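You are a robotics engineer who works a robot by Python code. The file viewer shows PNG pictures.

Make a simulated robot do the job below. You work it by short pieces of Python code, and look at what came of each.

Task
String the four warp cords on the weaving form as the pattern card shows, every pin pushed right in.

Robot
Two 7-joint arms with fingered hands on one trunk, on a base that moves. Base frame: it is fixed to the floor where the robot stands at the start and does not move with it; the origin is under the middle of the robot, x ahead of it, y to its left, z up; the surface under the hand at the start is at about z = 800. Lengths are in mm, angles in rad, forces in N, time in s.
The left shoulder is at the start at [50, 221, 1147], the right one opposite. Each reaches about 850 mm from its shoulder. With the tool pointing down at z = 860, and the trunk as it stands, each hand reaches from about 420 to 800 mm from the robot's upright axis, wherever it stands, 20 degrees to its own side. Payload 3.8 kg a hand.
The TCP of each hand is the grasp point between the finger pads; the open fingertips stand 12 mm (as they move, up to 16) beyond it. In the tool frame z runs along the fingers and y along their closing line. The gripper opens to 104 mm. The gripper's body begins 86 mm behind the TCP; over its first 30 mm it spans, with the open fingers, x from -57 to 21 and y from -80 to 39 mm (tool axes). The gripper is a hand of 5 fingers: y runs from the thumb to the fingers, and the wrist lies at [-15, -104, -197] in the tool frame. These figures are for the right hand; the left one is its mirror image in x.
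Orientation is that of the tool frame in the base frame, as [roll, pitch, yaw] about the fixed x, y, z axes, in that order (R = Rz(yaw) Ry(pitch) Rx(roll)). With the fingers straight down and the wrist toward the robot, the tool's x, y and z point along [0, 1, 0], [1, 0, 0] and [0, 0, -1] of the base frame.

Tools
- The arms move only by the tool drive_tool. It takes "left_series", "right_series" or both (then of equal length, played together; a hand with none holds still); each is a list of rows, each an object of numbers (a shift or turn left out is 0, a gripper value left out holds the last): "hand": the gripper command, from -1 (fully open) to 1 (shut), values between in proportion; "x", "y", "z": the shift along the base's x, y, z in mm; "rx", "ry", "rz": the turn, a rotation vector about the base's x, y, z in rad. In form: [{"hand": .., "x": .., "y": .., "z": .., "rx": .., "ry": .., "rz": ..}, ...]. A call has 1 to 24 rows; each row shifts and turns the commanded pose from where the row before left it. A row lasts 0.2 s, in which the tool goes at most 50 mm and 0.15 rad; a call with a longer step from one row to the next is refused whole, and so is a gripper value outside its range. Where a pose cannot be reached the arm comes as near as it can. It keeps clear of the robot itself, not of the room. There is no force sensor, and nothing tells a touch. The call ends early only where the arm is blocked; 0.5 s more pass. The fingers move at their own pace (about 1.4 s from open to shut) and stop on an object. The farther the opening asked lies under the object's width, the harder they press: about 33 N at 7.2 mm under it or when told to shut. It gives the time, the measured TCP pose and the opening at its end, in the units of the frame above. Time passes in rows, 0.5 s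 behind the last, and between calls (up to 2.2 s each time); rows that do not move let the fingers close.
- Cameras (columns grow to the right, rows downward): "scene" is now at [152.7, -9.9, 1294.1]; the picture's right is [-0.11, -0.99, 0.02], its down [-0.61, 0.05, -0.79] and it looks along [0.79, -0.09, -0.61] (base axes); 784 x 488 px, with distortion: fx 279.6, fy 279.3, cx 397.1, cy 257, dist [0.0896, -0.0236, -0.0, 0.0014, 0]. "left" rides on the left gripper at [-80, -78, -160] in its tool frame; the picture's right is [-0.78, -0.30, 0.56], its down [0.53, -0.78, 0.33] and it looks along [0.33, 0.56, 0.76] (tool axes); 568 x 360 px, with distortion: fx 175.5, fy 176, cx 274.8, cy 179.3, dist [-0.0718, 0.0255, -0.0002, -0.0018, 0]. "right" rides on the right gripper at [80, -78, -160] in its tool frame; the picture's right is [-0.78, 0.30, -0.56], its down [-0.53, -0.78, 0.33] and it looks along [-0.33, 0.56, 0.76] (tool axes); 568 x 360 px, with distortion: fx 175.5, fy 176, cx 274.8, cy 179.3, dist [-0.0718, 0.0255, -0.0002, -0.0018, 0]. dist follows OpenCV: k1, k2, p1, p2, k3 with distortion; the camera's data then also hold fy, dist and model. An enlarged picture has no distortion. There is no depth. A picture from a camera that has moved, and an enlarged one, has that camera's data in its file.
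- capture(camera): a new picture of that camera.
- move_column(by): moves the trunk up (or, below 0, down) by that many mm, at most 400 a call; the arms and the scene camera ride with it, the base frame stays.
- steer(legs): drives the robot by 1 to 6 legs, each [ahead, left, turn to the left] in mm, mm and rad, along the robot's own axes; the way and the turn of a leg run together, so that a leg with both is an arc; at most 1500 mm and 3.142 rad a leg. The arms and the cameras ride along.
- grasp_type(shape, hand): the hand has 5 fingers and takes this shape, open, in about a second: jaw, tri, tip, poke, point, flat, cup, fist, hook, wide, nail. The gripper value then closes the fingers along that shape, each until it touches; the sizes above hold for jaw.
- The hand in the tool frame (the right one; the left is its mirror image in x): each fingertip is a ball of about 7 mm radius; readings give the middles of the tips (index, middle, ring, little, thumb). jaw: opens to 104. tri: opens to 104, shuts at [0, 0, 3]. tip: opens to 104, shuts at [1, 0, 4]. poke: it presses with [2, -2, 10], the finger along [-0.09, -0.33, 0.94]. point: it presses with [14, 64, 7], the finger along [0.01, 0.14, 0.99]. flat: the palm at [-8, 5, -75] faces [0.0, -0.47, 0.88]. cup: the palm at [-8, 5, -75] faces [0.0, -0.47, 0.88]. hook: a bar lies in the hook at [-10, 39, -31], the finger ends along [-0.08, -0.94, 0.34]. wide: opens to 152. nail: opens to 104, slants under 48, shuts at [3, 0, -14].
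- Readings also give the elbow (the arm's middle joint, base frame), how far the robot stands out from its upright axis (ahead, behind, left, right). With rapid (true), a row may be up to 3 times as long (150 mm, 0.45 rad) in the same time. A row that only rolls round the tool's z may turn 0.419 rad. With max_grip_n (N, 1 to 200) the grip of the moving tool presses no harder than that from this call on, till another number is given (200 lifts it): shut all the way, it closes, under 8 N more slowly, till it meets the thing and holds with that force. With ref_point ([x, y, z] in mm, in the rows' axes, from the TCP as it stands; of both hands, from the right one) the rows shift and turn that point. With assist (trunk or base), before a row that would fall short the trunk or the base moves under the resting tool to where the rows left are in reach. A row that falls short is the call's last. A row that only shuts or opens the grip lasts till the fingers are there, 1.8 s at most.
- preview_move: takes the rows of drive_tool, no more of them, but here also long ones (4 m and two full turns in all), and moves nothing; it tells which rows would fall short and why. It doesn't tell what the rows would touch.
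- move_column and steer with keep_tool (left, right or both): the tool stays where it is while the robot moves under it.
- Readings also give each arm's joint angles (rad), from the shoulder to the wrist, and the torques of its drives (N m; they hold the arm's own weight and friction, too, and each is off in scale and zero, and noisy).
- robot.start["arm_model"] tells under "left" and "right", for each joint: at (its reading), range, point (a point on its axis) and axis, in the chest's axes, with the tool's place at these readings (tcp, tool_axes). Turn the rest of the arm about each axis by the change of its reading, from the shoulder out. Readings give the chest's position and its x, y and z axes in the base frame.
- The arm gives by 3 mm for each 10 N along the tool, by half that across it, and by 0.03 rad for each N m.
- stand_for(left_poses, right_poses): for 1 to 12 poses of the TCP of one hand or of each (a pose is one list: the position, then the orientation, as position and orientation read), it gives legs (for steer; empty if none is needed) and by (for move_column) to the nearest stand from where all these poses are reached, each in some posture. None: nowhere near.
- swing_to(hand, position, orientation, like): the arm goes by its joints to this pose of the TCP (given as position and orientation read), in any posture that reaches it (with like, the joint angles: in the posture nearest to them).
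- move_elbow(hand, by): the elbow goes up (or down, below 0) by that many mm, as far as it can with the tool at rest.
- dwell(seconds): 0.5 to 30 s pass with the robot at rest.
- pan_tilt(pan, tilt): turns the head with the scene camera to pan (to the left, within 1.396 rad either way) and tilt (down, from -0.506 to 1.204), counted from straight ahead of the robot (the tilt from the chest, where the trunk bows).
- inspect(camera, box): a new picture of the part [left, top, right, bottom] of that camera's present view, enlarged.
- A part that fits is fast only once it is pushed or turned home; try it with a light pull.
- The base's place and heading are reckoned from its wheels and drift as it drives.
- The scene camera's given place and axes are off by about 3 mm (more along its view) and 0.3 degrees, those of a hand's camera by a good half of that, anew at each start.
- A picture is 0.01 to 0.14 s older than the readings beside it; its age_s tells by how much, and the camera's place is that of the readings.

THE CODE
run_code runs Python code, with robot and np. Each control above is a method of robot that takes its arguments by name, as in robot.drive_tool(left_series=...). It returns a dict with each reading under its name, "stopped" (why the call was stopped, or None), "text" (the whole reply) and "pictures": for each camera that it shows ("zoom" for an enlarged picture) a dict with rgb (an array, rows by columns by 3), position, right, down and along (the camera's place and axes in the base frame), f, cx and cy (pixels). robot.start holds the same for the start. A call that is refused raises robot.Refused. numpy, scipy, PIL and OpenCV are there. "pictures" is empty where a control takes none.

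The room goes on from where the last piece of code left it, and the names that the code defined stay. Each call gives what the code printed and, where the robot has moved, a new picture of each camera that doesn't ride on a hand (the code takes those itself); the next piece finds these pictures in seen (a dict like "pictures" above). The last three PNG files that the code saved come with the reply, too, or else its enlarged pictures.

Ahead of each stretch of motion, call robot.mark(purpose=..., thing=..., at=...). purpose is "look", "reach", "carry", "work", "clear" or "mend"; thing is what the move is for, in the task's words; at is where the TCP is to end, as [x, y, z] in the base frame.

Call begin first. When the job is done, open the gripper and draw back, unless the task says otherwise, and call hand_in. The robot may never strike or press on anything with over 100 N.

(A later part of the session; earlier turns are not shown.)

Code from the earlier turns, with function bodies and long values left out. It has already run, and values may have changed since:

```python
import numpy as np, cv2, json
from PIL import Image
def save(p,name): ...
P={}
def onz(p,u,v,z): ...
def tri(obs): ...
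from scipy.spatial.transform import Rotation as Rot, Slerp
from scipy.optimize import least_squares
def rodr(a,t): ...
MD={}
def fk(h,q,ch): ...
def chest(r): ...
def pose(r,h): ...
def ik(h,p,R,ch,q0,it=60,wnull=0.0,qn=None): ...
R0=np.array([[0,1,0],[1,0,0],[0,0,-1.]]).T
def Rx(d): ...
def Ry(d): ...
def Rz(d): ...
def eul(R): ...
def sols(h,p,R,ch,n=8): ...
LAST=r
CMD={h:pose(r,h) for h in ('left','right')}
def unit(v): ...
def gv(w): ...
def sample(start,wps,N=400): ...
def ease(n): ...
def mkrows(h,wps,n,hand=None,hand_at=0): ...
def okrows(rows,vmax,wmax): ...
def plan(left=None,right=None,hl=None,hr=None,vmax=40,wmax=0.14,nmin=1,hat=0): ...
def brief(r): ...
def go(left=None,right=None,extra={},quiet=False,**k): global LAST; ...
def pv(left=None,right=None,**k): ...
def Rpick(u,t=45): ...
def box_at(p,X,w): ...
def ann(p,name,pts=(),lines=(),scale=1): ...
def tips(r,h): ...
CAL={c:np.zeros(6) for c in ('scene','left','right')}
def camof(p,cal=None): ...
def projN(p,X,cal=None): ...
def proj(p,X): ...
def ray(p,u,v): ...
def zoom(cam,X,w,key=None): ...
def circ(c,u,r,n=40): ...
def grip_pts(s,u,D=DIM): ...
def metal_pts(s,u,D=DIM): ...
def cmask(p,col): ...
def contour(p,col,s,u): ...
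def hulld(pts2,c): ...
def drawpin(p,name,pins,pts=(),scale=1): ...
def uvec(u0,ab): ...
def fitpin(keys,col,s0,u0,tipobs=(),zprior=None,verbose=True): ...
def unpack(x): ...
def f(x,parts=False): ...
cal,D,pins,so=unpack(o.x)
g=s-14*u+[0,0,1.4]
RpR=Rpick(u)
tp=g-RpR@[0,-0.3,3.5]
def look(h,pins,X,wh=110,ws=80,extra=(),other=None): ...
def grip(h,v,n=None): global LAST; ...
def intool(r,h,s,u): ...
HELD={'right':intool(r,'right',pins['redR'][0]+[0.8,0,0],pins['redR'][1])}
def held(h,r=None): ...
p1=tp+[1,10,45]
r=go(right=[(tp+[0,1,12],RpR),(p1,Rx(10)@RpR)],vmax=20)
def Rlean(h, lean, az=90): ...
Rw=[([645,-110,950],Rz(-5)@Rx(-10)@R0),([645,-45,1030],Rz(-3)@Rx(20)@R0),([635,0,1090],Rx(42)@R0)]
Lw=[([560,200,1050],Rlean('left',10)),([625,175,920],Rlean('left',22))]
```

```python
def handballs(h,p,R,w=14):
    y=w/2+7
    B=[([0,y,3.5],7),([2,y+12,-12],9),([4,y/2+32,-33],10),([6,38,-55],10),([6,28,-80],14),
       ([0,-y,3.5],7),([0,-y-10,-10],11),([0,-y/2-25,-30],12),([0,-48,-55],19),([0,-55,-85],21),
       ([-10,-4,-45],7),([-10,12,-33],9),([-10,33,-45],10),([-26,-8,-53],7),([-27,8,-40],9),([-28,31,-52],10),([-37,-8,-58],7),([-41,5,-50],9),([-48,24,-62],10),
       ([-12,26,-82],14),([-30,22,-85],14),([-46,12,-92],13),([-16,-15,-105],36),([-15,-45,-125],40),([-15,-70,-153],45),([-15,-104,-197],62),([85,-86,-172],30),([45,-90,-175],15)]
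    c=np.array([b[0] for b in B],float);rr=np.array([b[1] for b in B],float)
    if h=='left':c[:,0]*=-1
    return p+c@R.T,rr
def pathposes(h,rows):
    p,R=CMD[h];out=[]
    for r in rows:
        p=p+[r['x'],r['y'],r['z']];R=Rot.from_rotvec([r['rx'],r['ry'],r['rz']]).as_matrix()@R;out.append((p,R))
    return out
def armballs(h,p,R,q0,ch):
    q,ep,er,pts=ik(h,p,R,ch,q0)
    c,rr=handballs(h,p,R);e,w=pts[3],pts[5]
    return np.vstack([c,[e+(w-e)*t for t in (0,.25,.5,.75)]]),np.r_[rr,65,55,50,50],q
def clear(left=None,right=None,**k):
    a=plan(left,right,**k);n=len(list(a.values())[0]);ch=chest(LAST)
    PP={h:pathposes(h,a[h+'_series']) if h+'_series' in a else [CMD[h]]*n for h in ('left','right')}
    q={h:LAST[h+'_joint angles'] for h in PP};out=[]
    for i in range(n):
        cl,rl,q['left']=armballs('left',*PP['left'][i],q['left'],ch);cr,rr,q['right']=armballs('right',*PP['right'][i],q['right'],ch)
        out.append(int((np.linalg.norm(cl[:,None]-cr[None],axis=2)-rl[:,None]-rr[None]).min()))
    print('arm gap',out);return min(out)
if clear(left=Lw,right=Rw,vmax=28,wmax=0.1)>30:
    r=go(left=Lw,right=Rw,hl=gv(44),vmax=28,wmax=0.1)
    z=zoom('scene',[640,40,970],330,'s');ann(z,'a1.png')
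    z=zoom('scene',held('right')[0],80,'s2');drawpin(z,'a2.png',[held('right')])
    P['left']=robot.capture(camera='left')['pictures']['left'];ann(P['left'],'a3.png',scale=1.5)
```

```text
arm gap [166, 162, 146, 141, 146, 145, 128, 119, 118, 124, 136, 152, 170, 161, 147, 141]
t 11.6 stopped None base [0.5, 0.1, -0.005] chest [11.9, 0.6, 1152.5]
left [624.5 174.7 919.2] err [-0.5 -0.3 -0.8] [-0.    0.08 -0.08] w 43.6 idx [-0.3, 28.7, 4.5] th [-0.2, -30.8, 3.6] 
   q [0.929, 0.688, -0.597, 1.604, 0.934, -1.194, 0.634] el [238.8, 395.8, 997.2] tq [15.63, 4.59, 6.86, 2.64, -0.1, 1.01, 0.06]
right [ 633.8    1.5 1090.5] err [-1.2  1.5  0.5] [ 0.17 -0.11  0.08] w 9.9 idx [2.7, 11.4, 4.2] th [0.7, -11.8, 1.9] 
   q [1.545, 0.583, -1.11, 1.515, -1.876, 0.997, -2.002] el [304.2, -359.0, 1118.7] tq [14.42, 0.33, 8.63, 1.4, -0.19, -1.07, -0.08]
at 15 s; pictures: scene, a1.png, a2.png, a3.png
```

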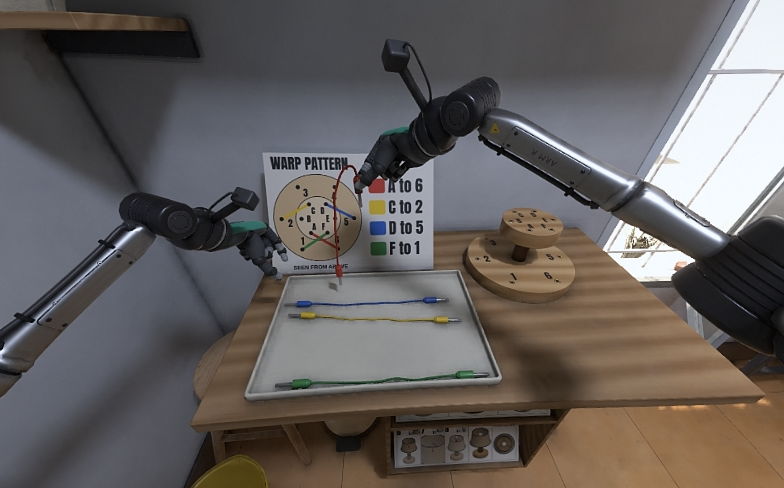

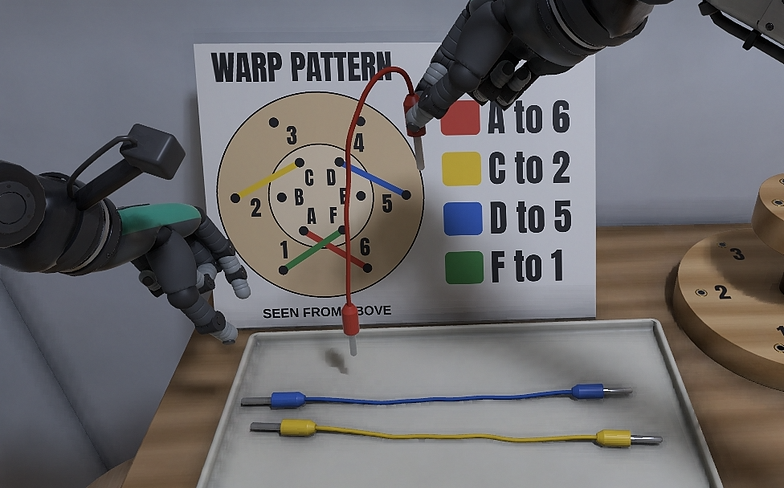

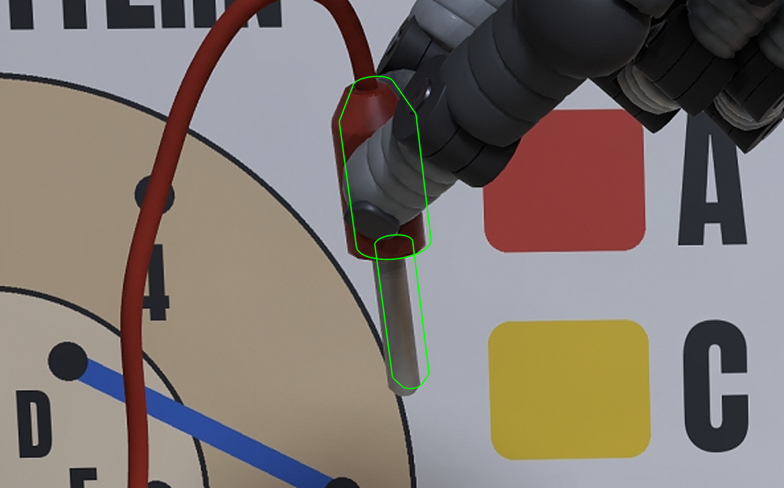

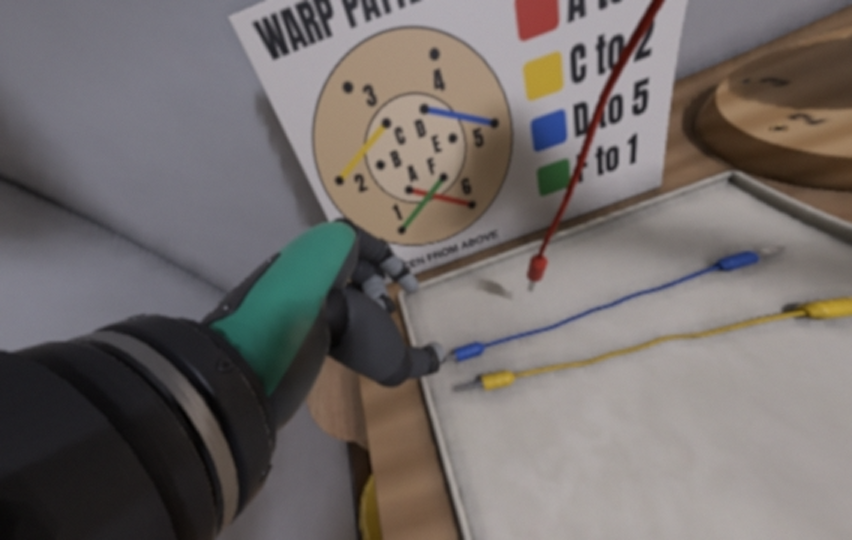

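```python
X,_=tri([(P['s'],351,330),(dict(P['left'],cam='left'),537/1.5,275/1.5)]);print(X,_)
zoom('scene',X-[0,0,8],80,'s');zoom('left',X,60,'h');zoom('right',X,60,'o')
s,u=fitpin(['s','h'],'red',X,[0,0,-1])
drawpin(P['s'],'a1.png',[(s,u)]);drawpin(P['h'],'a2.png',[(s,u)]);drawpin(P['o'],'a3.png',[(s,u)])
```

```text
[629.861  74.464 888.195] [5.5, 5.5]
pin red [637.   57.8 866.8] [-0.017 -0.008 -1.   ] med res [0.2  0.19]
at 17 s; pictures: a1.png, a2.png, a3.png
```

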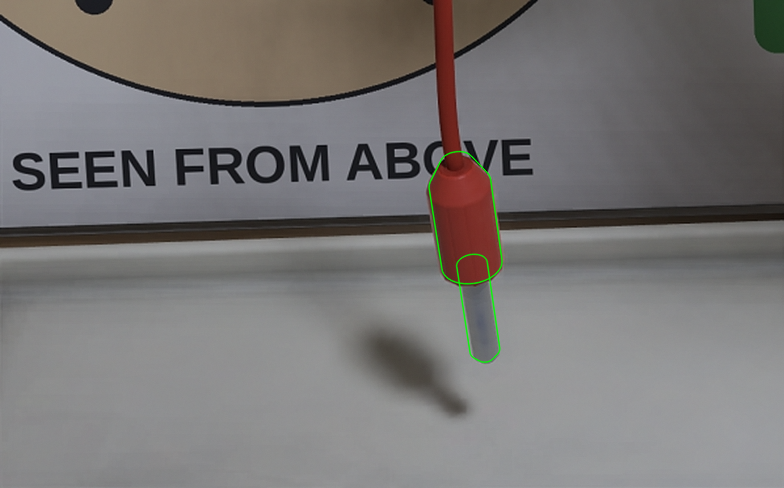

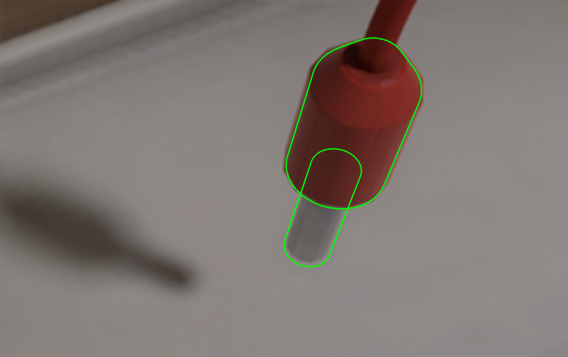

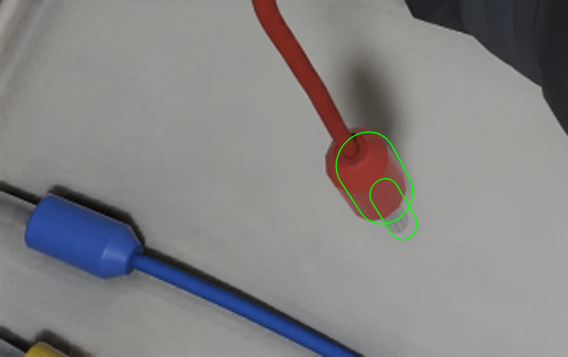

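```python
for i in range(2):
    zoom('scene',s,80,'s');zoom('left',s,60,'h');zoom('right',s,60,'o')
    fitpin(['s','h'],'red',s,u);s2,u2=fitpin(['s','h','o'],'red',s,u)
drawpin(P['s'],'a1.png',[(s2,u2)]);drawpin(P['h'],'a2.png',[(s2,u2)]);drawpin(P['o'],'a3.png',[(s2,u2)])
```

```text
pin red [637.1  57.8 866.9] [-0.017 -0.01  -1.   ] med res [0.25 0.15]
pin red [636.9  57.9 867.6] [-0.009 -0.018 -1.   ] med res [0.37 0.11 1.5 ]
pin red [637.   57.8 866.9] [-0.018 -0.009 -1.   ] med res [0.24 0.16]
pin red [636.9  57.9 867.6] [-0.009 -0.018 -1.   ] med res [0.36 0.12 1.5 ]
at 17 s; pictures: a1.png, a2.png, a3.png
```

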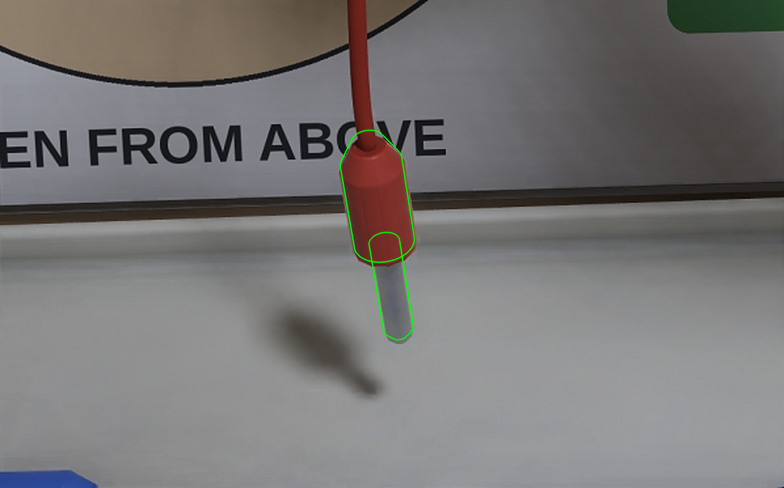

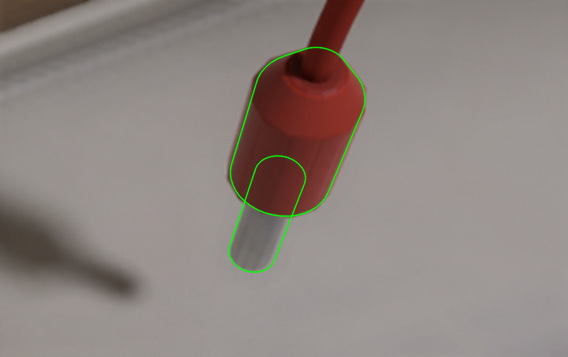

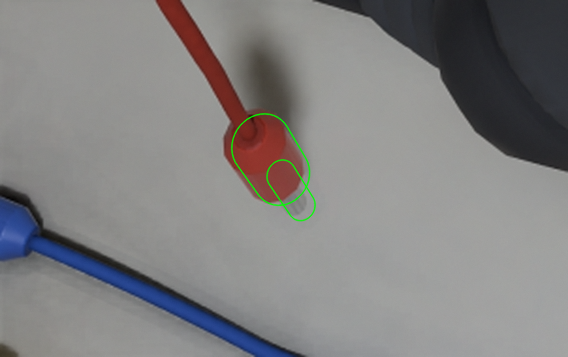

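```python
s,u=np.array([637,57.8,867.]),unit([-0.017,-0.009,-1]);HANG=(s,u)
g=s-14*u;RL=Rlean('left',22);tp=g-RL@[0,-0.5,3.5]
robot.mark(purpose='reach',thing='red cord, hanging pin',at=tp.round().tolist())
Lw=[(tp+[0,45,6],RL),(tp,RL)]
if clear(left=Lw,vmax=25)>20:
    r=go(left=Lw,hl=gv(32),vmax=25)
    look('left',[HANG],g,other=70)
    print(tips(r,'left'),g)
```

```text
arm gap [132, 115, 94, 74, 56, 45, 40]
t 18.3 stopped None base [0.5, 0.1, -0.005] chest [12.0, 0.5, 1152.5]
left [637.6  59.8 884.9] err [-0.1  0.6  0.7] [-0.    0.08 -0.08] w 32.9 idx [-0.4, 23.3, 3.9] th [0.1, -23.8, 3.5] 
   q [0.972, 0.429, -0.738, 1.497, 0.693, -1.164, 0.791] el [267.1, 322.0, 979.5] tq [17.04, 2.37, 6.55, 4.04, -0.18, 1.0, 0.07]
right [ 633.8    1.5 1090.1] err [-1.2  1.5  0.1] [ 0.06 -0.11  0.08] w 9.9 idx [2.7, 11.4, 4.2] th [0.7, -11.8, 1.9] 
   q [1.545, 0.583, -1.11, 1.515, -1.878, 0.997, -2.002] el [306.4, -360.1, 1117.1] tq [13.65, 0.75, 8.95, 1.26, -0.13, -1.12, -0.09]
[array([660.892,  57.936, 881.399]), array([613.794,  58.615, 881.653])] [637.238  57.926 880.997]
at 18 s; pictures: scene, a1.png, a2.png, a3.png
```

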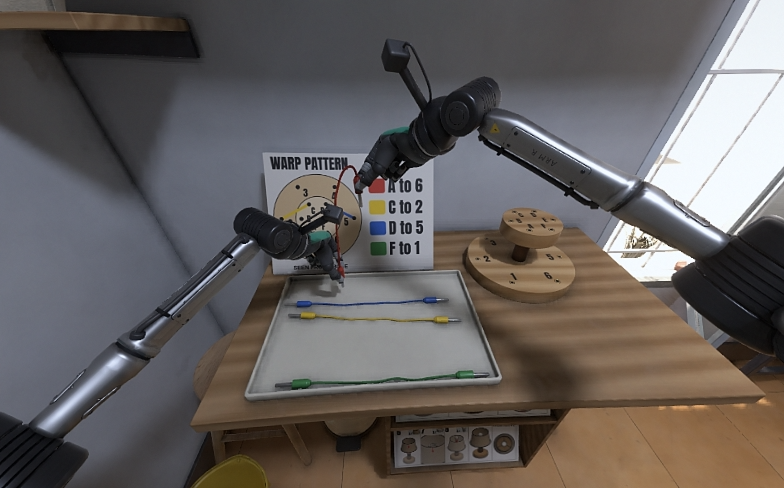

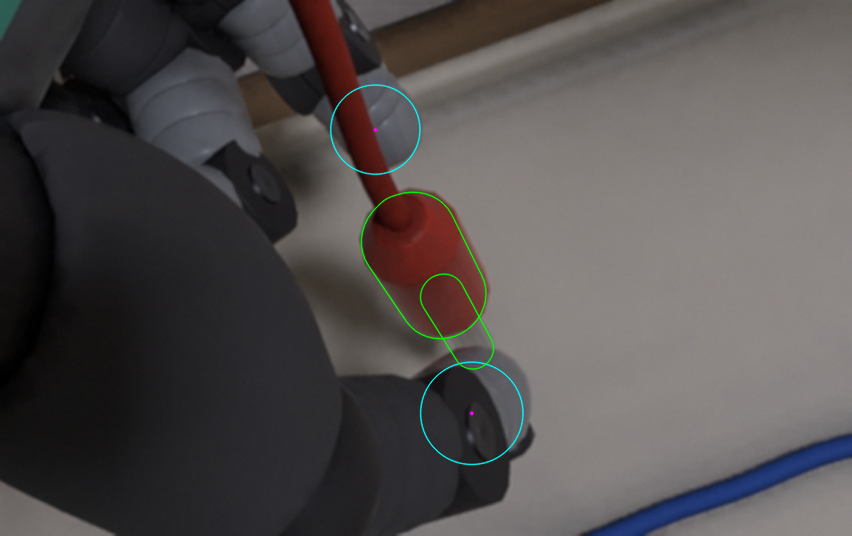

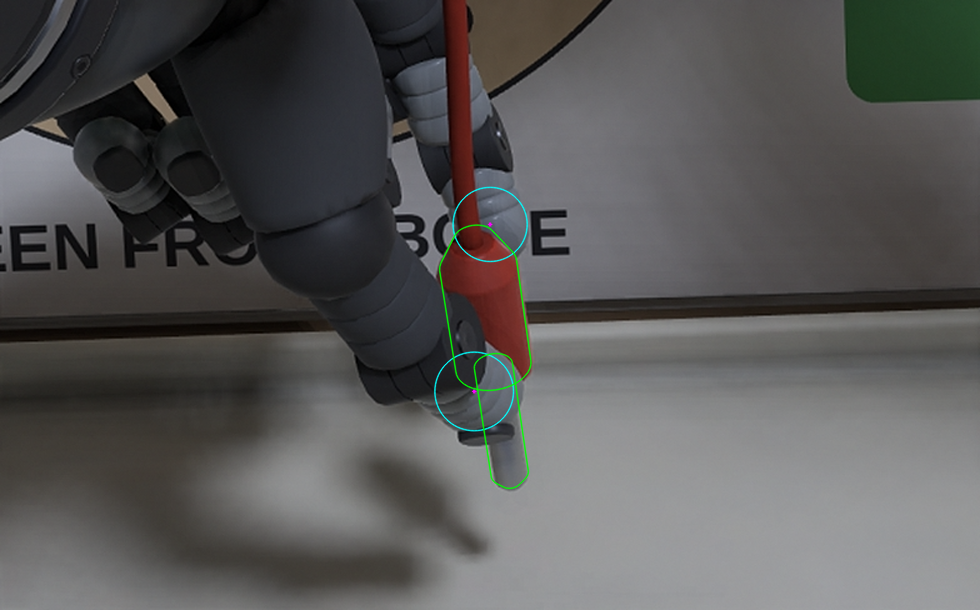

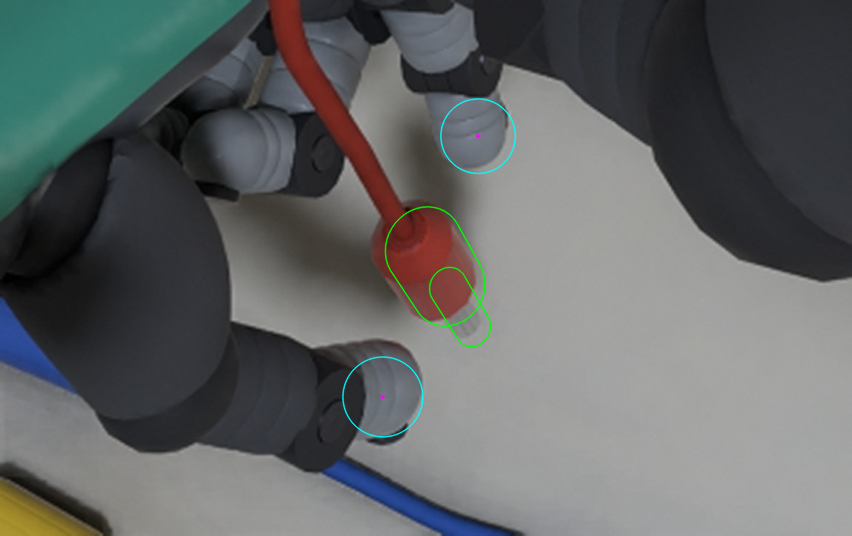

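```python
r=grip('left',1.0,22)
HELD['left']=intool(r,'left',*HANG)
look('left',[held('left')],g,other=70)
```

```text
t 20.0 stopped None base [0.5, 0.1, -0.005] chest [12.0, 0.6, 1152.5]
left [637.6  60.2 884.9] err [-0.1  1.   0.7] [-0.    0.08 -0.08] w 9.5 idx [-1.4, 10.7, 4.4] th [3.1, -10.7, 1.8] 
   q [0.97, 0.429, -0.738, 1.499, 0.695, -1.162, 0.791] el [266.2, 324.6, 977.3] tq [17.32, 1.76, 6.1, 3.7, -0.08, 0.94, 0.05]
right [ 633.8    1.5 1090.1] err [-1.2  1.5  0.1] [ 0.06 -0.11  0.08] w 9.9 idx [1.2, 11.1, 3.2] th [2.8, -12.4, 1.9] 
   q [1.545, 0.583, -1.11, 1.515, -1.878, 0.997, -2.002] el [304.6, -359.7, 1118.2] tq [14.02, 0.87, 8.82, 1.35, -0.15, -1.12, -0.09]
at 21 s; pictures: scene, a1.png, a2.png, a3.png
```

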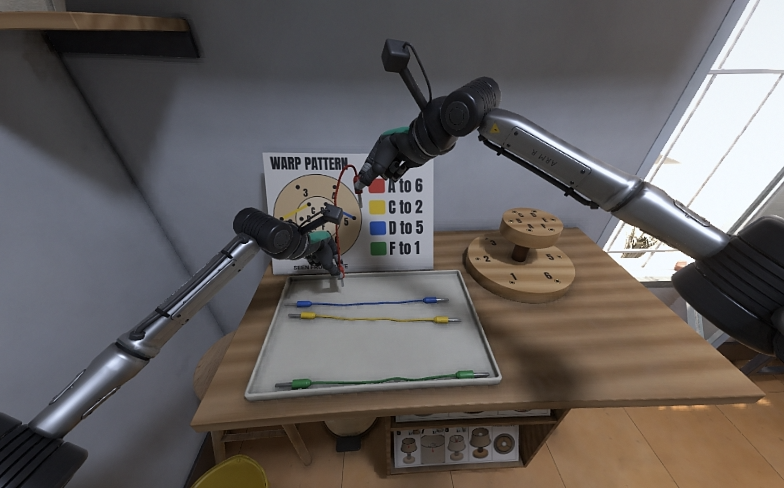

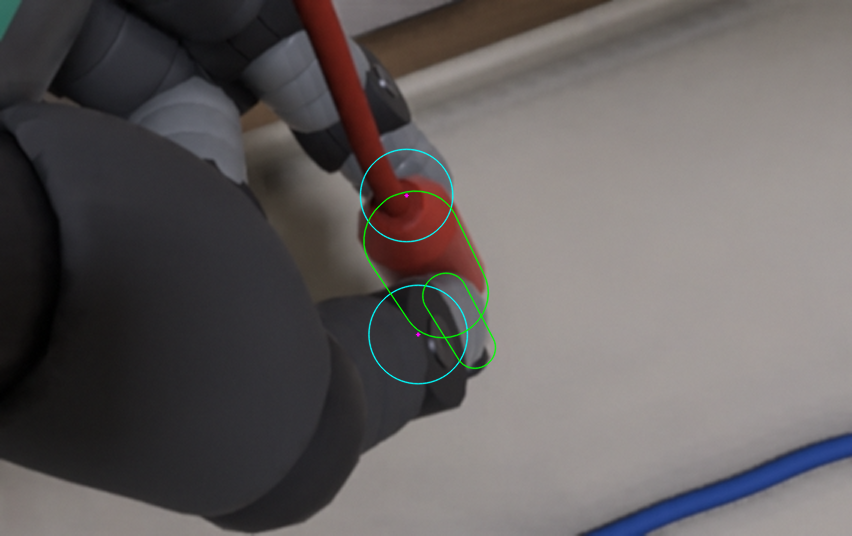

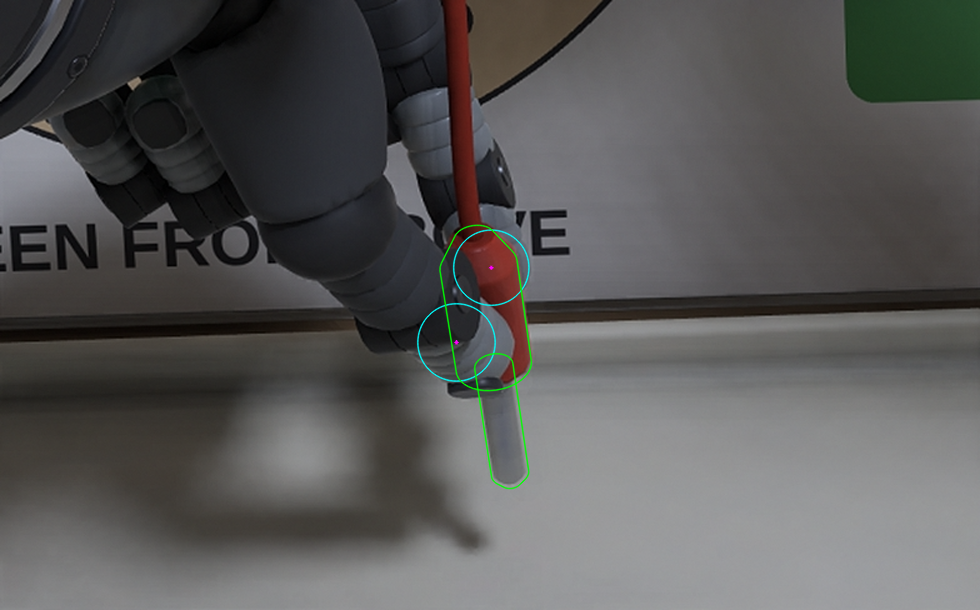

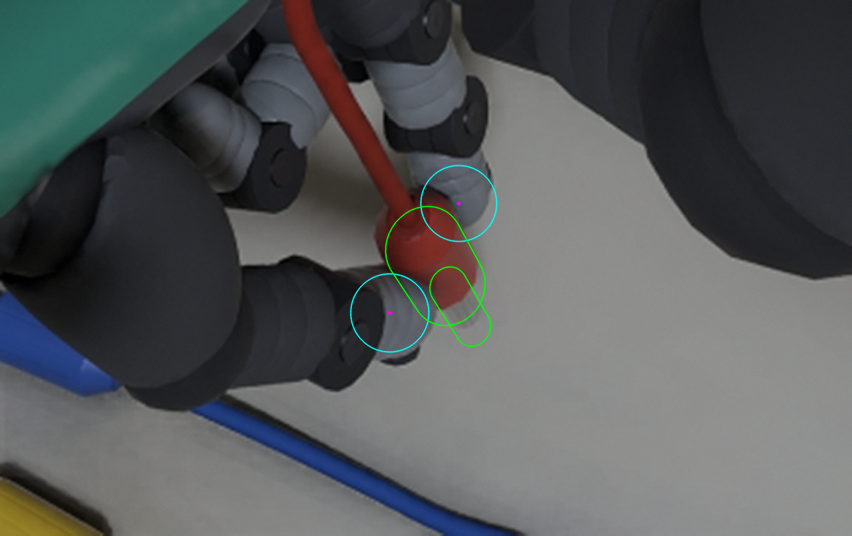

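```python
def grid(p,name,scale=1.6):
    im=cv2.resize(p['rgb'],None,fx=scale,fy=scale,interpolation=cv2.INTER_CUBIC);o,Rc=camof(p)
    for x in range(-400,801,200):
        for y in range(-1200,401,200):
            X=np.array([x,y,0.]);c=(X-o)@Rc
            if c[2]>0 and np.hypot(c[0],c[1])/c[2]<2.1:
                u,v=proj(p,X)*scale
                cv2.circle(im,(int(u),int(v)),3,(255,0,255),-1);cv2.putText(im,f'{x//100},{y//100}',(int(u)+3,int(v)),0,0.4,(0,255,255),1)
    Image.fromarray(im).save(name)
grid(P['r0'],'a1.png');grid(P['right'],'a2.png');grid(P['scene'],'a3.png',1.3)
```

```text
at 21 s; pictures: a1.png, a2.png, a3.png
```

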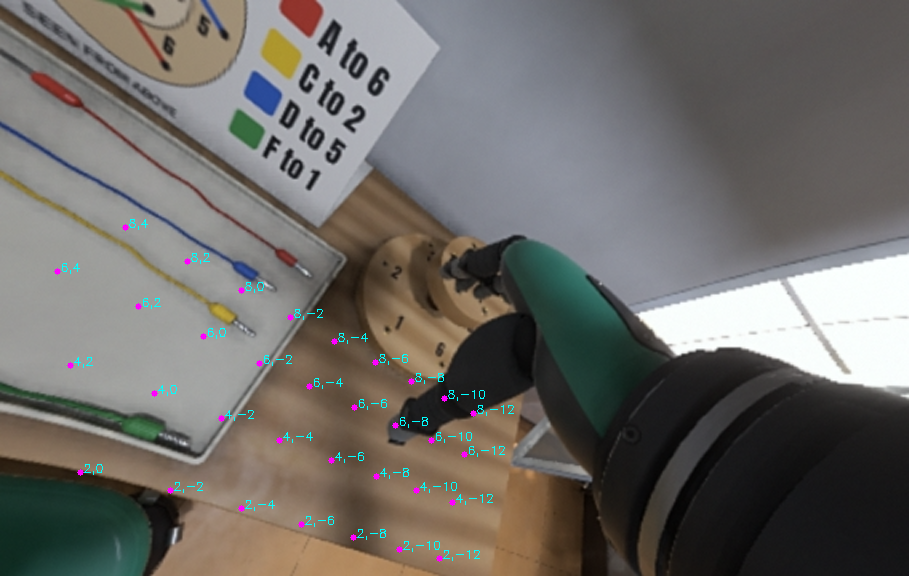

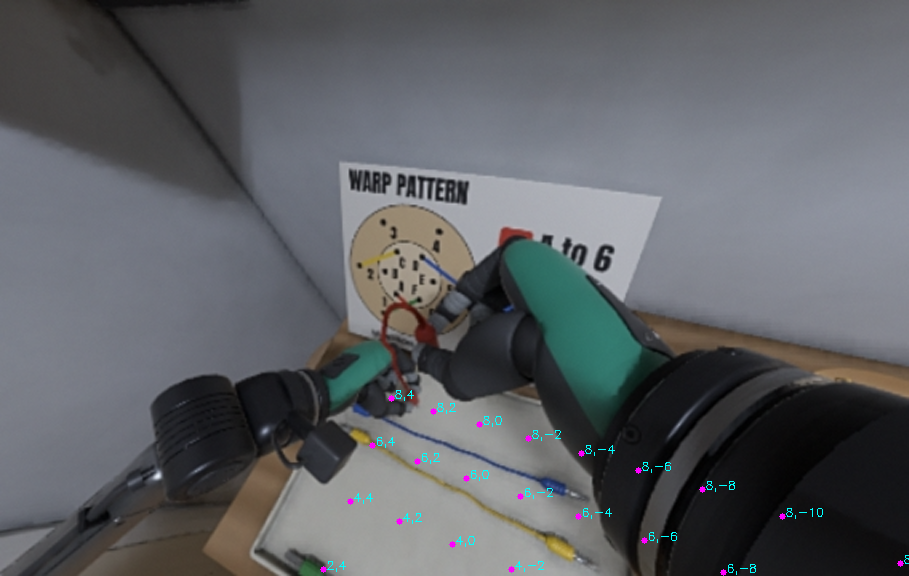

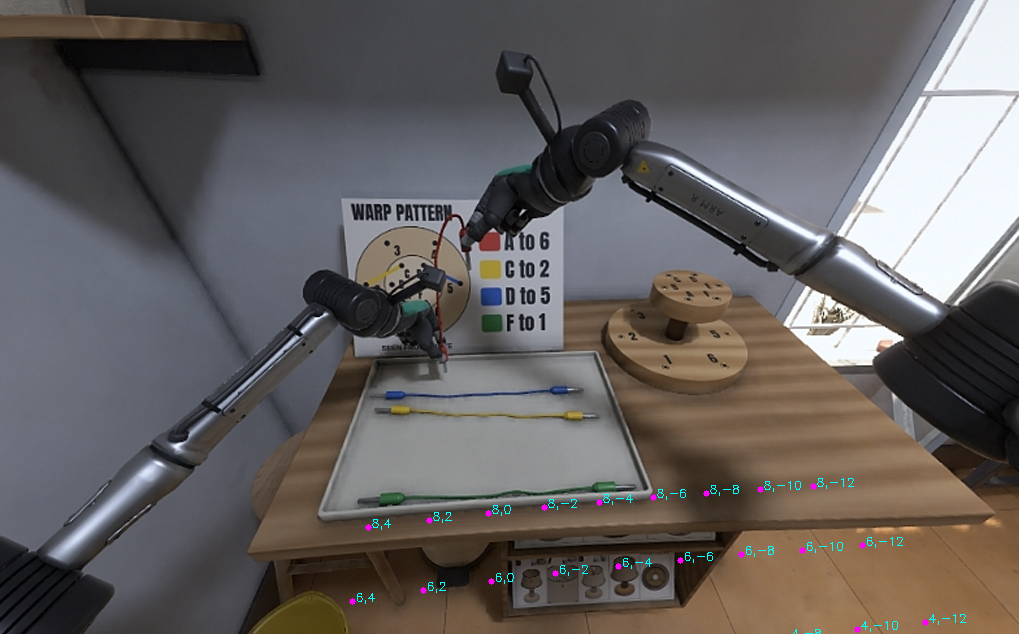

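```python
SK={}
for n,(u_,v_) in dict(A=(392,295),B=(218,204),C=(249,117),D=(435,114),E=(609,196),F=(597,291)).items():SK[n]=onz(P['zt'],u_,v_,949.5)
for n,(u_,v_) in {'1':(346.5,354),'2':(211.5,259.5),'3':(247,177.5),'5':(530,250),'6':(523,348)}.items():SK[n]=onz(P['z2'],u_,v_,835.8)
print(SK)
def ch_at(x,y,th):
    cp,cR=chest(LAST);b=LAST['robot x, y, heading'];Rr=Rz(np.degrees(th-b[2]))
    return np.array([x,y,0])+Rr@(cp-[b[0],b[1],0]),Rr@cR
def track(h,p,R,ch,q0):
    q=np.array(q0);p0,Ra,_,_=fk(h,q,ch);sl=Slerp([0,1],Rot.from_matrix([Ra,R]))
    for t in np.linspace(0.1,1,10):q,ep,er,pts=ik(h,p0+(p-p0)*t,sl(t).as_matrix(),ch,q)
    m=MD[h];return q,ep,min((q-m['rng'][:,0]).min(),(m['rng'][:,1]-q).min()),pts[3]
qr=LAST['right_joint angles'];ql=LAST['left_joint angles']
for st in [(0,-200,-0.2),(0,-250,-0.1),(30,-300,0),(30,-390,0)]:
    ch=ch_at(*st);print(st)
    for h,k,l in [('left','A',22),('right','6',45),('left','2',45),('right','C',22),('left','D',22),('right','5',45),('left','1',45),('right','F',22)]:
        q,ep,mar,el=track(h,SK[k]+[0,0,17],Rlean(h,l,80),ch,ql if h=='left' else qr)
        print('  ',h,k,q.round(2),round(ep),round(mar,2),el.round())
```

```text
{'A': array([ 664.179, -372.062,  949.5  ]), 'B': array([ 708.017, -348.931,  949.5  ]), 'C': array([ 749.84 , -375.976,  949.5  ]), 'D': array([ 747.244, -425.436,  949.5  ]), 'E': array([ 703.273, -448.364,  949.5  ]), 'F': array([ 661.548, -421.562,  949.5  ]), '1': array([ 616.01 , -340.878,  835.8  ]), '2': array([ 711.174, -291.618,  835.8  ]), '3': array([ 801.431, -349.307,  835.8  ]), '5': array([ 701.401, -506.318,  835.8  ]), '6': array([ 610.922, -448.543,  835.8  ])}
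(0, -200, -0.2)
   left A [ 1.26  0.04 -0.82  1.17  0.35 -1.38  1.25] 0 0.44 [ 358.  -55. 1038.]
   right 6 [ 1.08  0.76 -1.09  1.33 -1.55  0.58 -2.67] 0 0.33 [ 162. -643. 1023.]
   left 2 [ 0.88  0.26 -0.61  1.21  0.5  -0.77  1.13] 0 0.66 [311.  23. 952.]
   right C [ 1.67 -0.07 -1.16  0.19 -1.78  0.88 -2.85] 1 0.15 [ 300. -435. 1145.]
   left D [ 1.65 -0.36 -1.03  0.11  0.67 -0.9   1.07] 29 0.04 [ 328. -168. 1147.]
   right 5 [ 1.23  0.52 -1.08  0.73 -1.35  0.7  -2.98] 35 0.02 [ 222. -593. 1037.]
   left 1 [ 0.7   0.25 -0.68  1.57  0.23 -0.93  1.4 ] 0 0.65 [271.  28. 915.]
   right F [ 1.51  0.55 -1.24  1.24 -1.93  0.99 -2.37] 0 0.64 [ 237. -603. 1103.]
(0, -250, -0.1)
   left A [ 1.25  0.04 -0.83  1.2   0.4  -1.36  1.18] 0 0.44 [ 340.  -71. 1035.]
   right 6 [ 1.07  0.89 -1.16  1.51 -1.75  0.48 -2.35] 0 0.65 [ 180. -700. 1035.]
   left 2 [ 0.91  0.23 -0.63  1.16  0.62 -0.75  0.98] 0 0.63 [294.  -5. 958.]
   right C [ 1.59  0.21 -1.25  0.7  -1.94  0.93 -2.45] 0 0.55 [ 316. -534. 1121.]
   left D [ 1.65 -0.38 -0.97  0.12  0.67 -0.88  0.98] 24 0.02 [ 320. -190. 1147.]
   right 5 [ 1.17  0.57 -0.96  0.84 -1.41  0.69 -2.98] 0 0.02 [ 246. -632. 1027.]
   left 1 [ 0.7   0.26 -0.69  1.57  0.34 -0.9   1.29] 0 0.66 [249.   7. 917.]
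   right F [ 1.49  0.65 -1.26  1.39 -2.02  1.02 -2.18] 0 0.82 [ 259. -651. 1102.]
(30, -300, 0)
   left A [ 1.19  0.08 -0.85  1.37  0.44 -1.4   1.16] 0 0.48 [ 344.  -76. 1018.]
   right 6 [ 1.01  1.06 -1.19  1.78 -2.16  0.44 -1.85] 0 0.7 [ 217. -762. 1048.]
   left 2 [ 0.87  0.26 -0.65  1.26  0.69 -0.78  0.92] 0 0.66 [287. -19. 948.]
   right C [ 1.55  0.45 -1.29  1.13 -2.08  1.01 -2.11] 0 0.78 [ 355. -620. 1110.]
   left D [ 1.51 -0.29 -0.82  0.48  0.49 -1.04  0.98] 0 0.11 [ 352. -182. 1112.]
   right 5 [ 1.08  0.86 -1.08  1.3  -1.58  0.52 -2.56] 0 0.44 [ 260. -725. 1034.]
   left 1 [ 0.66  0.31 -0.71  1.68  0.41 -0.91  1.22] 0 0.71 [239.  -7. 911.]
   right F [ 1.47  0.8  -1.26  1.66 -2.13  1.09 -1.94] 0 0.73 [ 302. -709. 1102.]
(30, -390, 0)
   left A [ 1.12  0.3  -0.76  1.55  0.54 -1.41  1.07] 0 0.6 [ 327. -100. 1005.]
   right 6 [ 1.02  0.86 -1.21  1.79 -2.48  0.59 -1.56] 0 0.38 [ 253. -812. 1020.]
   left 2 [ 0.82  0.42 -0.56  1.3   0.91 -0.79  0.73] 0 0.83 [270. -61. 951.]
   right C [ 1.59  0.22 -1.34  0.99 -2.15  1.02 -2.01] 0 0.62 [ 372. -645. 1117.]
   left D [ 1.35  0.01 -0.8   0.93  0.53 -1.19  0.95] 0 0.41 [ 360. -185. 1063.]
   right 5 [ 1.14  0.75 -1.19  1.37 -1.95  0.49 -2.14] 0 0.87 [ 284. -788. 1030.]
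   left 1 [ 0.58  0.51 -0.59  1.76  0.63 -0.86  1.08] 0 0.75 [214. -38. 920.]
   right F [ 1.51  0.58 -1.32  1.59 -2.23  1.15 -1.78] 0 0.64 [ 339. -745. 1103.]
at 21 s; pictures: none, as the robot has not moved
```

```python
Lw=[([638,45,935],Rlean('left',22)),([644,-60,1035],Rlean('left',22,85))]
Rw=[([615,-70,1065],Rlean('right',44,88)),([550,-165,965],Rlean('right',45,80))]
gap=clear(left=Lw,right=Rw,vmax=30);pv(left=Lw,right=Rw,vmax=30)
a=plan(Lw,Rw,vmax=30);print([int(np.linalg.norm(x[0]-y[0])) for x,y in zip(pathposes('left',a['left_series']),pathposes('right',a['right_series']))])
```

```text
arm gap [42, 53, 73, 94, 112, 110, 108, 114, 120, 123]
10 rows: every row is in reach
left fingertips at the last pose, as now bent (base frame): [[656.0, -61.0, 1032.0], [639.0, -31.0, 1085.0], [633.0, -13.0, 1085.0], [633.0, 0.0, 1087.0], [633.0, -60.0, 1033.0]]
right fingertips at the last pose, as now bent (base frame): [[561.0, -163.0, 964.0], [538.0, -211.0, 1001.0], [535.0, -227.0, 995.0], [532.0, -239.0, 990.0], [538.0, -160.0, 966.0]]
[205, 188, 171, 157, 145, 138, 137, 143, 152, 157]
at 21 s; pictures: scene
```

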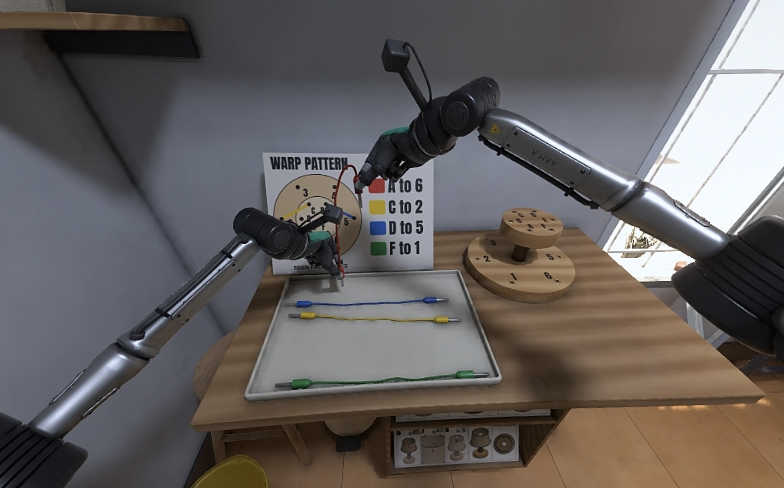

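```python
robot.mark(purpose='carry',thing='red cord',at=[664,-360,1035])
r=go(left=Lw,right=Rw,vmax=30)
def drive(legs):
    global LAST
    b0=LAST['robot x, y, heading'];r=robot.steer(legs=legs);b1=r['robot x, y, heading'];LAST=r
    Rr=Rz(np.degrees(b1[2]-b0[2]))
    for h in CMD:CMD[h]=(np.array([b1[0],b1[1],0])+Rr@(CMD[h][0]-[b0[0],b0[1],0]),Rr@CMD[h][1])
    brief(r)
    if r['stopped']:print(r['text'])
    return r
if not r['stopped'] and min(r['left_gripper_width'],r['right_gripper_width'])>5:
    r=drive([[20,-300,0]])
    z=zoom('scene',[680,-400,920],230,'s');ann(z,'a1.png',list(SK.values()),scale=1.3)
    for h,n in (('left','a2.png'),('right','a3.png')):
        z=zoom(h,[660,-400,930],260);ann(z,n,list(SK.values()),scale=1.5)
```

```text
t 23.2 stopped None base [0.5, 0.1, -0.005] chest [12.0, 0.5, 1152.2]
left [ 642.9  -58.8 1037. ] err [-1.1  1.2  2. ] [ 0.07 -0.19 -0.04] w 8.7 idx [-0.7, 11.4, 4.2] th [-3.0, -11.9, 3.2] 
   q [1.339, 0.099, -0.796, 1.321, 0.599, -1.45, 1.026] el [331.5, 230.7, 1059.8] tq [18.78, 0.39, 5.77, 3.02, -0.32, 0.98, 0.07]
right [ 549.7 -164.8  966. ] err [-0.3  0.2  1. ] [ 0.17 -0.22  0.14] w 9.9 idx [1.2, 11.1, 3.2] th [0.6, -11.8, 2.0] 
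   q [1.117, 1.248, -1.065, 2.019, -1.957, 0.63, -1.873] el [155.5, -490.9, 1094.5] tq [9.57, 4.9, 9.19, 1.01, -0.1, -0.97, -0.12]
t 25.5 stopped None base [23.2, -290.1, 0.007] chest [31.4, -288.1, 1151.4]
left [ 665.2 -342.  1036. ] err [-2.2  0.5  1. ] [-0.22 -0.11 -0.48] w 8.8 idx [-0.7, 11.4, 4.2] th [0.7, -12.2, 1.3] 
   q [1.337, 0.101, -0.794, 1.323, 0.599, -1.45, 1.026] el [349.9, -59.0, 1056.4] tq [18.76, -0.37, 5.87, 3.57, -0.2, 1.0, 0.01]
right [ 571.9 -448.8  965.9] err [-2.7 -0.2  0.9] [-0.05 -0.18 -0.03] w 9.1 idx [2.1, 11.6, 4.6] th [-0.9, -11.9, 3.4] 
   q [1.117, 1.248, -1.065, 2.018, -1.955, 0.628, -1.876] el [179.4, -777.7, 1091.5] tq [9.15, 5.55, 9.08, 1.02, -0.22, -0.93, -0.08]
at 26 s; pictures: scene, a1.png, a2.png, a3.png
```

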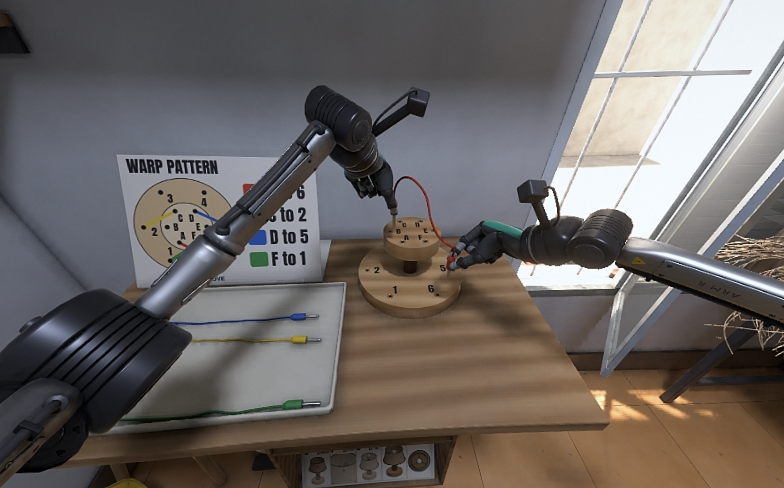

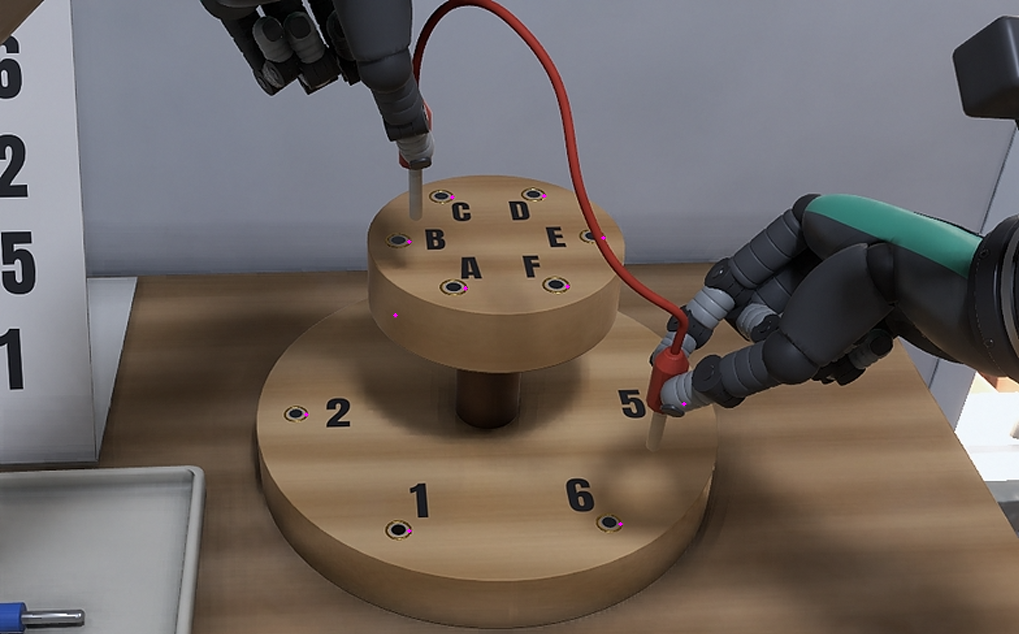

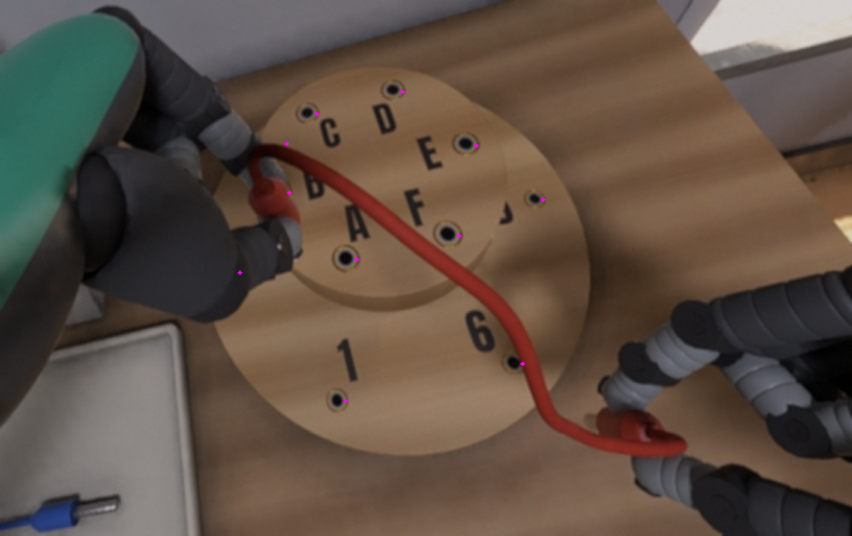

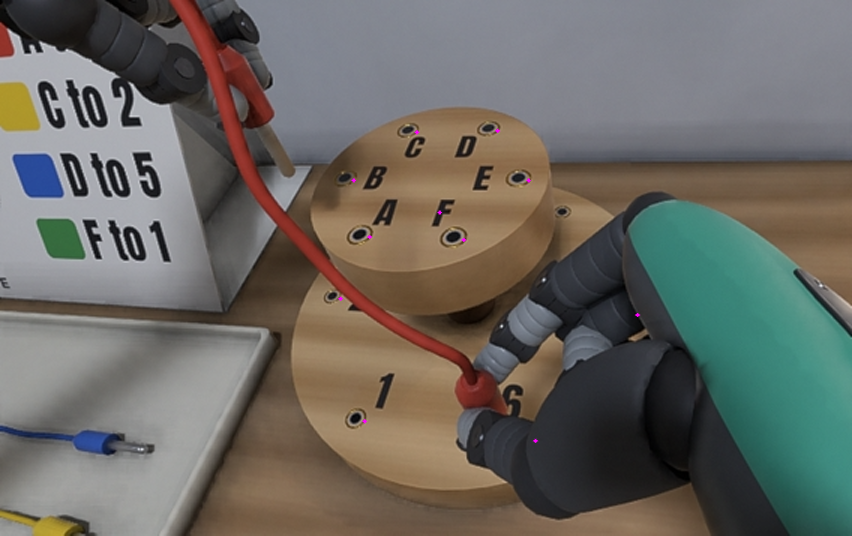

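```python
FORM=dict(c=np.array([705.7,-398.6+5]),ph=0.,rt=49.6,rb=107.6,zt=949.5,zb=835.8)
v=SK['A'][:2]-SK['D'][:2];FORM['ph']=np.arctan2(v[1],v[0])
def sock(n,F=None):
    F=F or FORM
    if n in 'ABCDEF':i='ABCDEF'.index(n);r_,z=F['rt'],F['zt']
    else:i=int(n)-1;r_,z=F['rb'],F['zb']
    a=F['ph']-i*np.pi/3
    return np.array([F['c'][0]+r_*np.cos(a),F['c'][1]+r_*np.sin(a),z])
def camof(p,cal=None):
    Rc=np.array([p['right'],p['down'],p['along']]).T;Rc=Rot.from_matrix(Rc).as_matrix();o=np.array(p['position'],float)
    c=(cal or CAL).get(p.get('cam'))
    if c is not None:
        c=c+p.get('fix',0)
        o=o+Rc@c[:3];Rc=Rc@Rot.from_rotvec(c[3:]/1000).as_matrix()
    return o,Rc
def findsock(p,n,tol=6.,F=None):
    X=sock(n,F);o,Rc=camof(p)
    if (X-o)@Rc[:,2]<30:return None
    # rectify the plane round the socket: 10 px per mm
    W=int(tol+8);gx=np.arange(-W*8,W*8+1)/8.;GX,GY=np.meshgrid(gx,gx)
    uv=projN(p,np.c_[X[0]+GX.ravel(),X[1]+GY.ravel(),np.full(GX.size,X[2])]).reshape(len(gx),len(gx),2).astype(np.float32)
    H_,W_=p['rgb'].shape[:2];c0=uv[W*8,W*8]
    if not(8<c0[0]<W_-8 and 8<c0[1]<H_-8):return None
    g=cv2.remap(p['rgb'].astype(np.float32).mean(2),uv[...,0],uv[...,1],cv2.INTER_CUBIC,borderMode=cv2.BORDER_REPLICATE)
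    t=np.arange(-44,45)/8.;rr=np.hypot(*np.meshgrid(t,t));T=(1/(1+np.exp(-(rr-3.5)*3))).astype(np.float32)
    m=cv2.matchTemplate(g,T,cv2.TM_CCOEFF_NORMED,mask=(rr<5.0).astype(np.float32));m[~np.isfinite(m)]=0
    j,i=np.unravel_index(m.argmax(),m.shape);d=np.array([gx[i+44],gx[j+44]])
    if m.max()<0.86 or np.linalg.norm(d)>tol:return None
    return proj(p,X+[d[0],d[1],0]),d,m.max()
def fitform(keys,tol=5,free=False,skip='',verbose=True):
    obs=[]
    for k in keys:
        P[k].pop('fix',None)
        for n in 'ABCDEF123456':
            if n in skip:continue
            a=findsock(P[k],n,tol)
            if a is not None:obs.append((k,n,a[0]))
    F0=dict(FORM)
    def un(x):
        F=dict(F0,c=F0['c']+x[:2],ph=F0['ph']+x[2]/100,rt=F0['rt']+x[3],rb=F0['rb']+x[4],zt=F0['zt']+x[5]+x[7],zb=F0['zb']+x[6]+x[7])
        for i,k in enumerate(keys):P[k]['fix']=x[8+6*i:14+6*i].copy()
        return F
    def f(x):
        F=un(x);res=[]
        for k,n,uv in obs:
            p=P[k];X=sock(n,F);e=(proj(p,X)-uv)/p['f']*np.linalg.norm(X-p['position'])/0.2
            res+=list(np.sign(e)*np.sqrt(2*(np.sqrt(1+e**2)-1)))
        res+=list(x[3:7]/(3 if free else 0.01))+[x[7]/(3 if free else 0.3)]+list(x[:3]/20)
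        res+=list(x[8:]/np.tile([.7,.7,.7,1.5,1.5,1.5],len(keys)))
        return np.array(res)
    o=least_squares(f,np.zeros(8+6*len(keys)));FORM.update(un(o.x))
    if verbose:
        print({k:np.round(v,3) for k,v in FORM.items()})
        for k in keys:print(' ',k,P[k]['fix'].round(1),[(n,round(float(np.linalg.norm(proj(P[k],sock(n))-uv)/P[k]['f']*np.linalg.norm(sock(n)-P[k]['position'])),2)) for kk,n,uv in obs if kk==k])
    return obs
zoom('scene',[680,-395,915],190,'fs');zoom('left',[670,-400,930],170,'fl');zoom('right',[665,-385,940],200,'fr')
obs=fitform(['fs','fl','fr'],tol=6,free=True)
for k,n in zip(['fs','fl','fr'],['a1.png','a2.png','a3.png']):drawpin(P[k],n,[held('left'),held('right')],[sock(a) for a in 'ABCDEF123456'],scale=1.5)
```

```text
{'c': array([ 708.095, -393.56 ]), 'ph': np.float64(2.574), 'rt': np.float64(49.912), 'rb': np.float64(107.687), 'zt': np.float64(949.5), 'zb': np.float64(836.227)}
  fs [ 0.1  0.1 -0.   0.8  0.2  0.4] [('A', 0.21), ('C', 0.08), ('D', 0.07), ('F', 0.17), ('1', 0.03), ('2', 0.21), ('6', 0.05)]
  fl [-0.2  0.3  0.3  0.2 -0.6  0. ] [('A', 0.05), ('C', 0.1), ('D', 0.03), ('E', 0.04), ('F', 0.03), ('1', 0.13), ('5', 0.16), ('6', 0.23)]
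  fr [ 0.1 -0.4 -0.3 -0.9  2.1 -1.2] [('A', 0.12), ('B', 0.11), ('C', 0.05), ('D', 0.07), ('E', 0.16), ('F', 0.15), ('1', 0.05), ('2', 0.21), ('4', 0.15)]
at 26 s; pictures: a1.png, a2.png, a3.png
```

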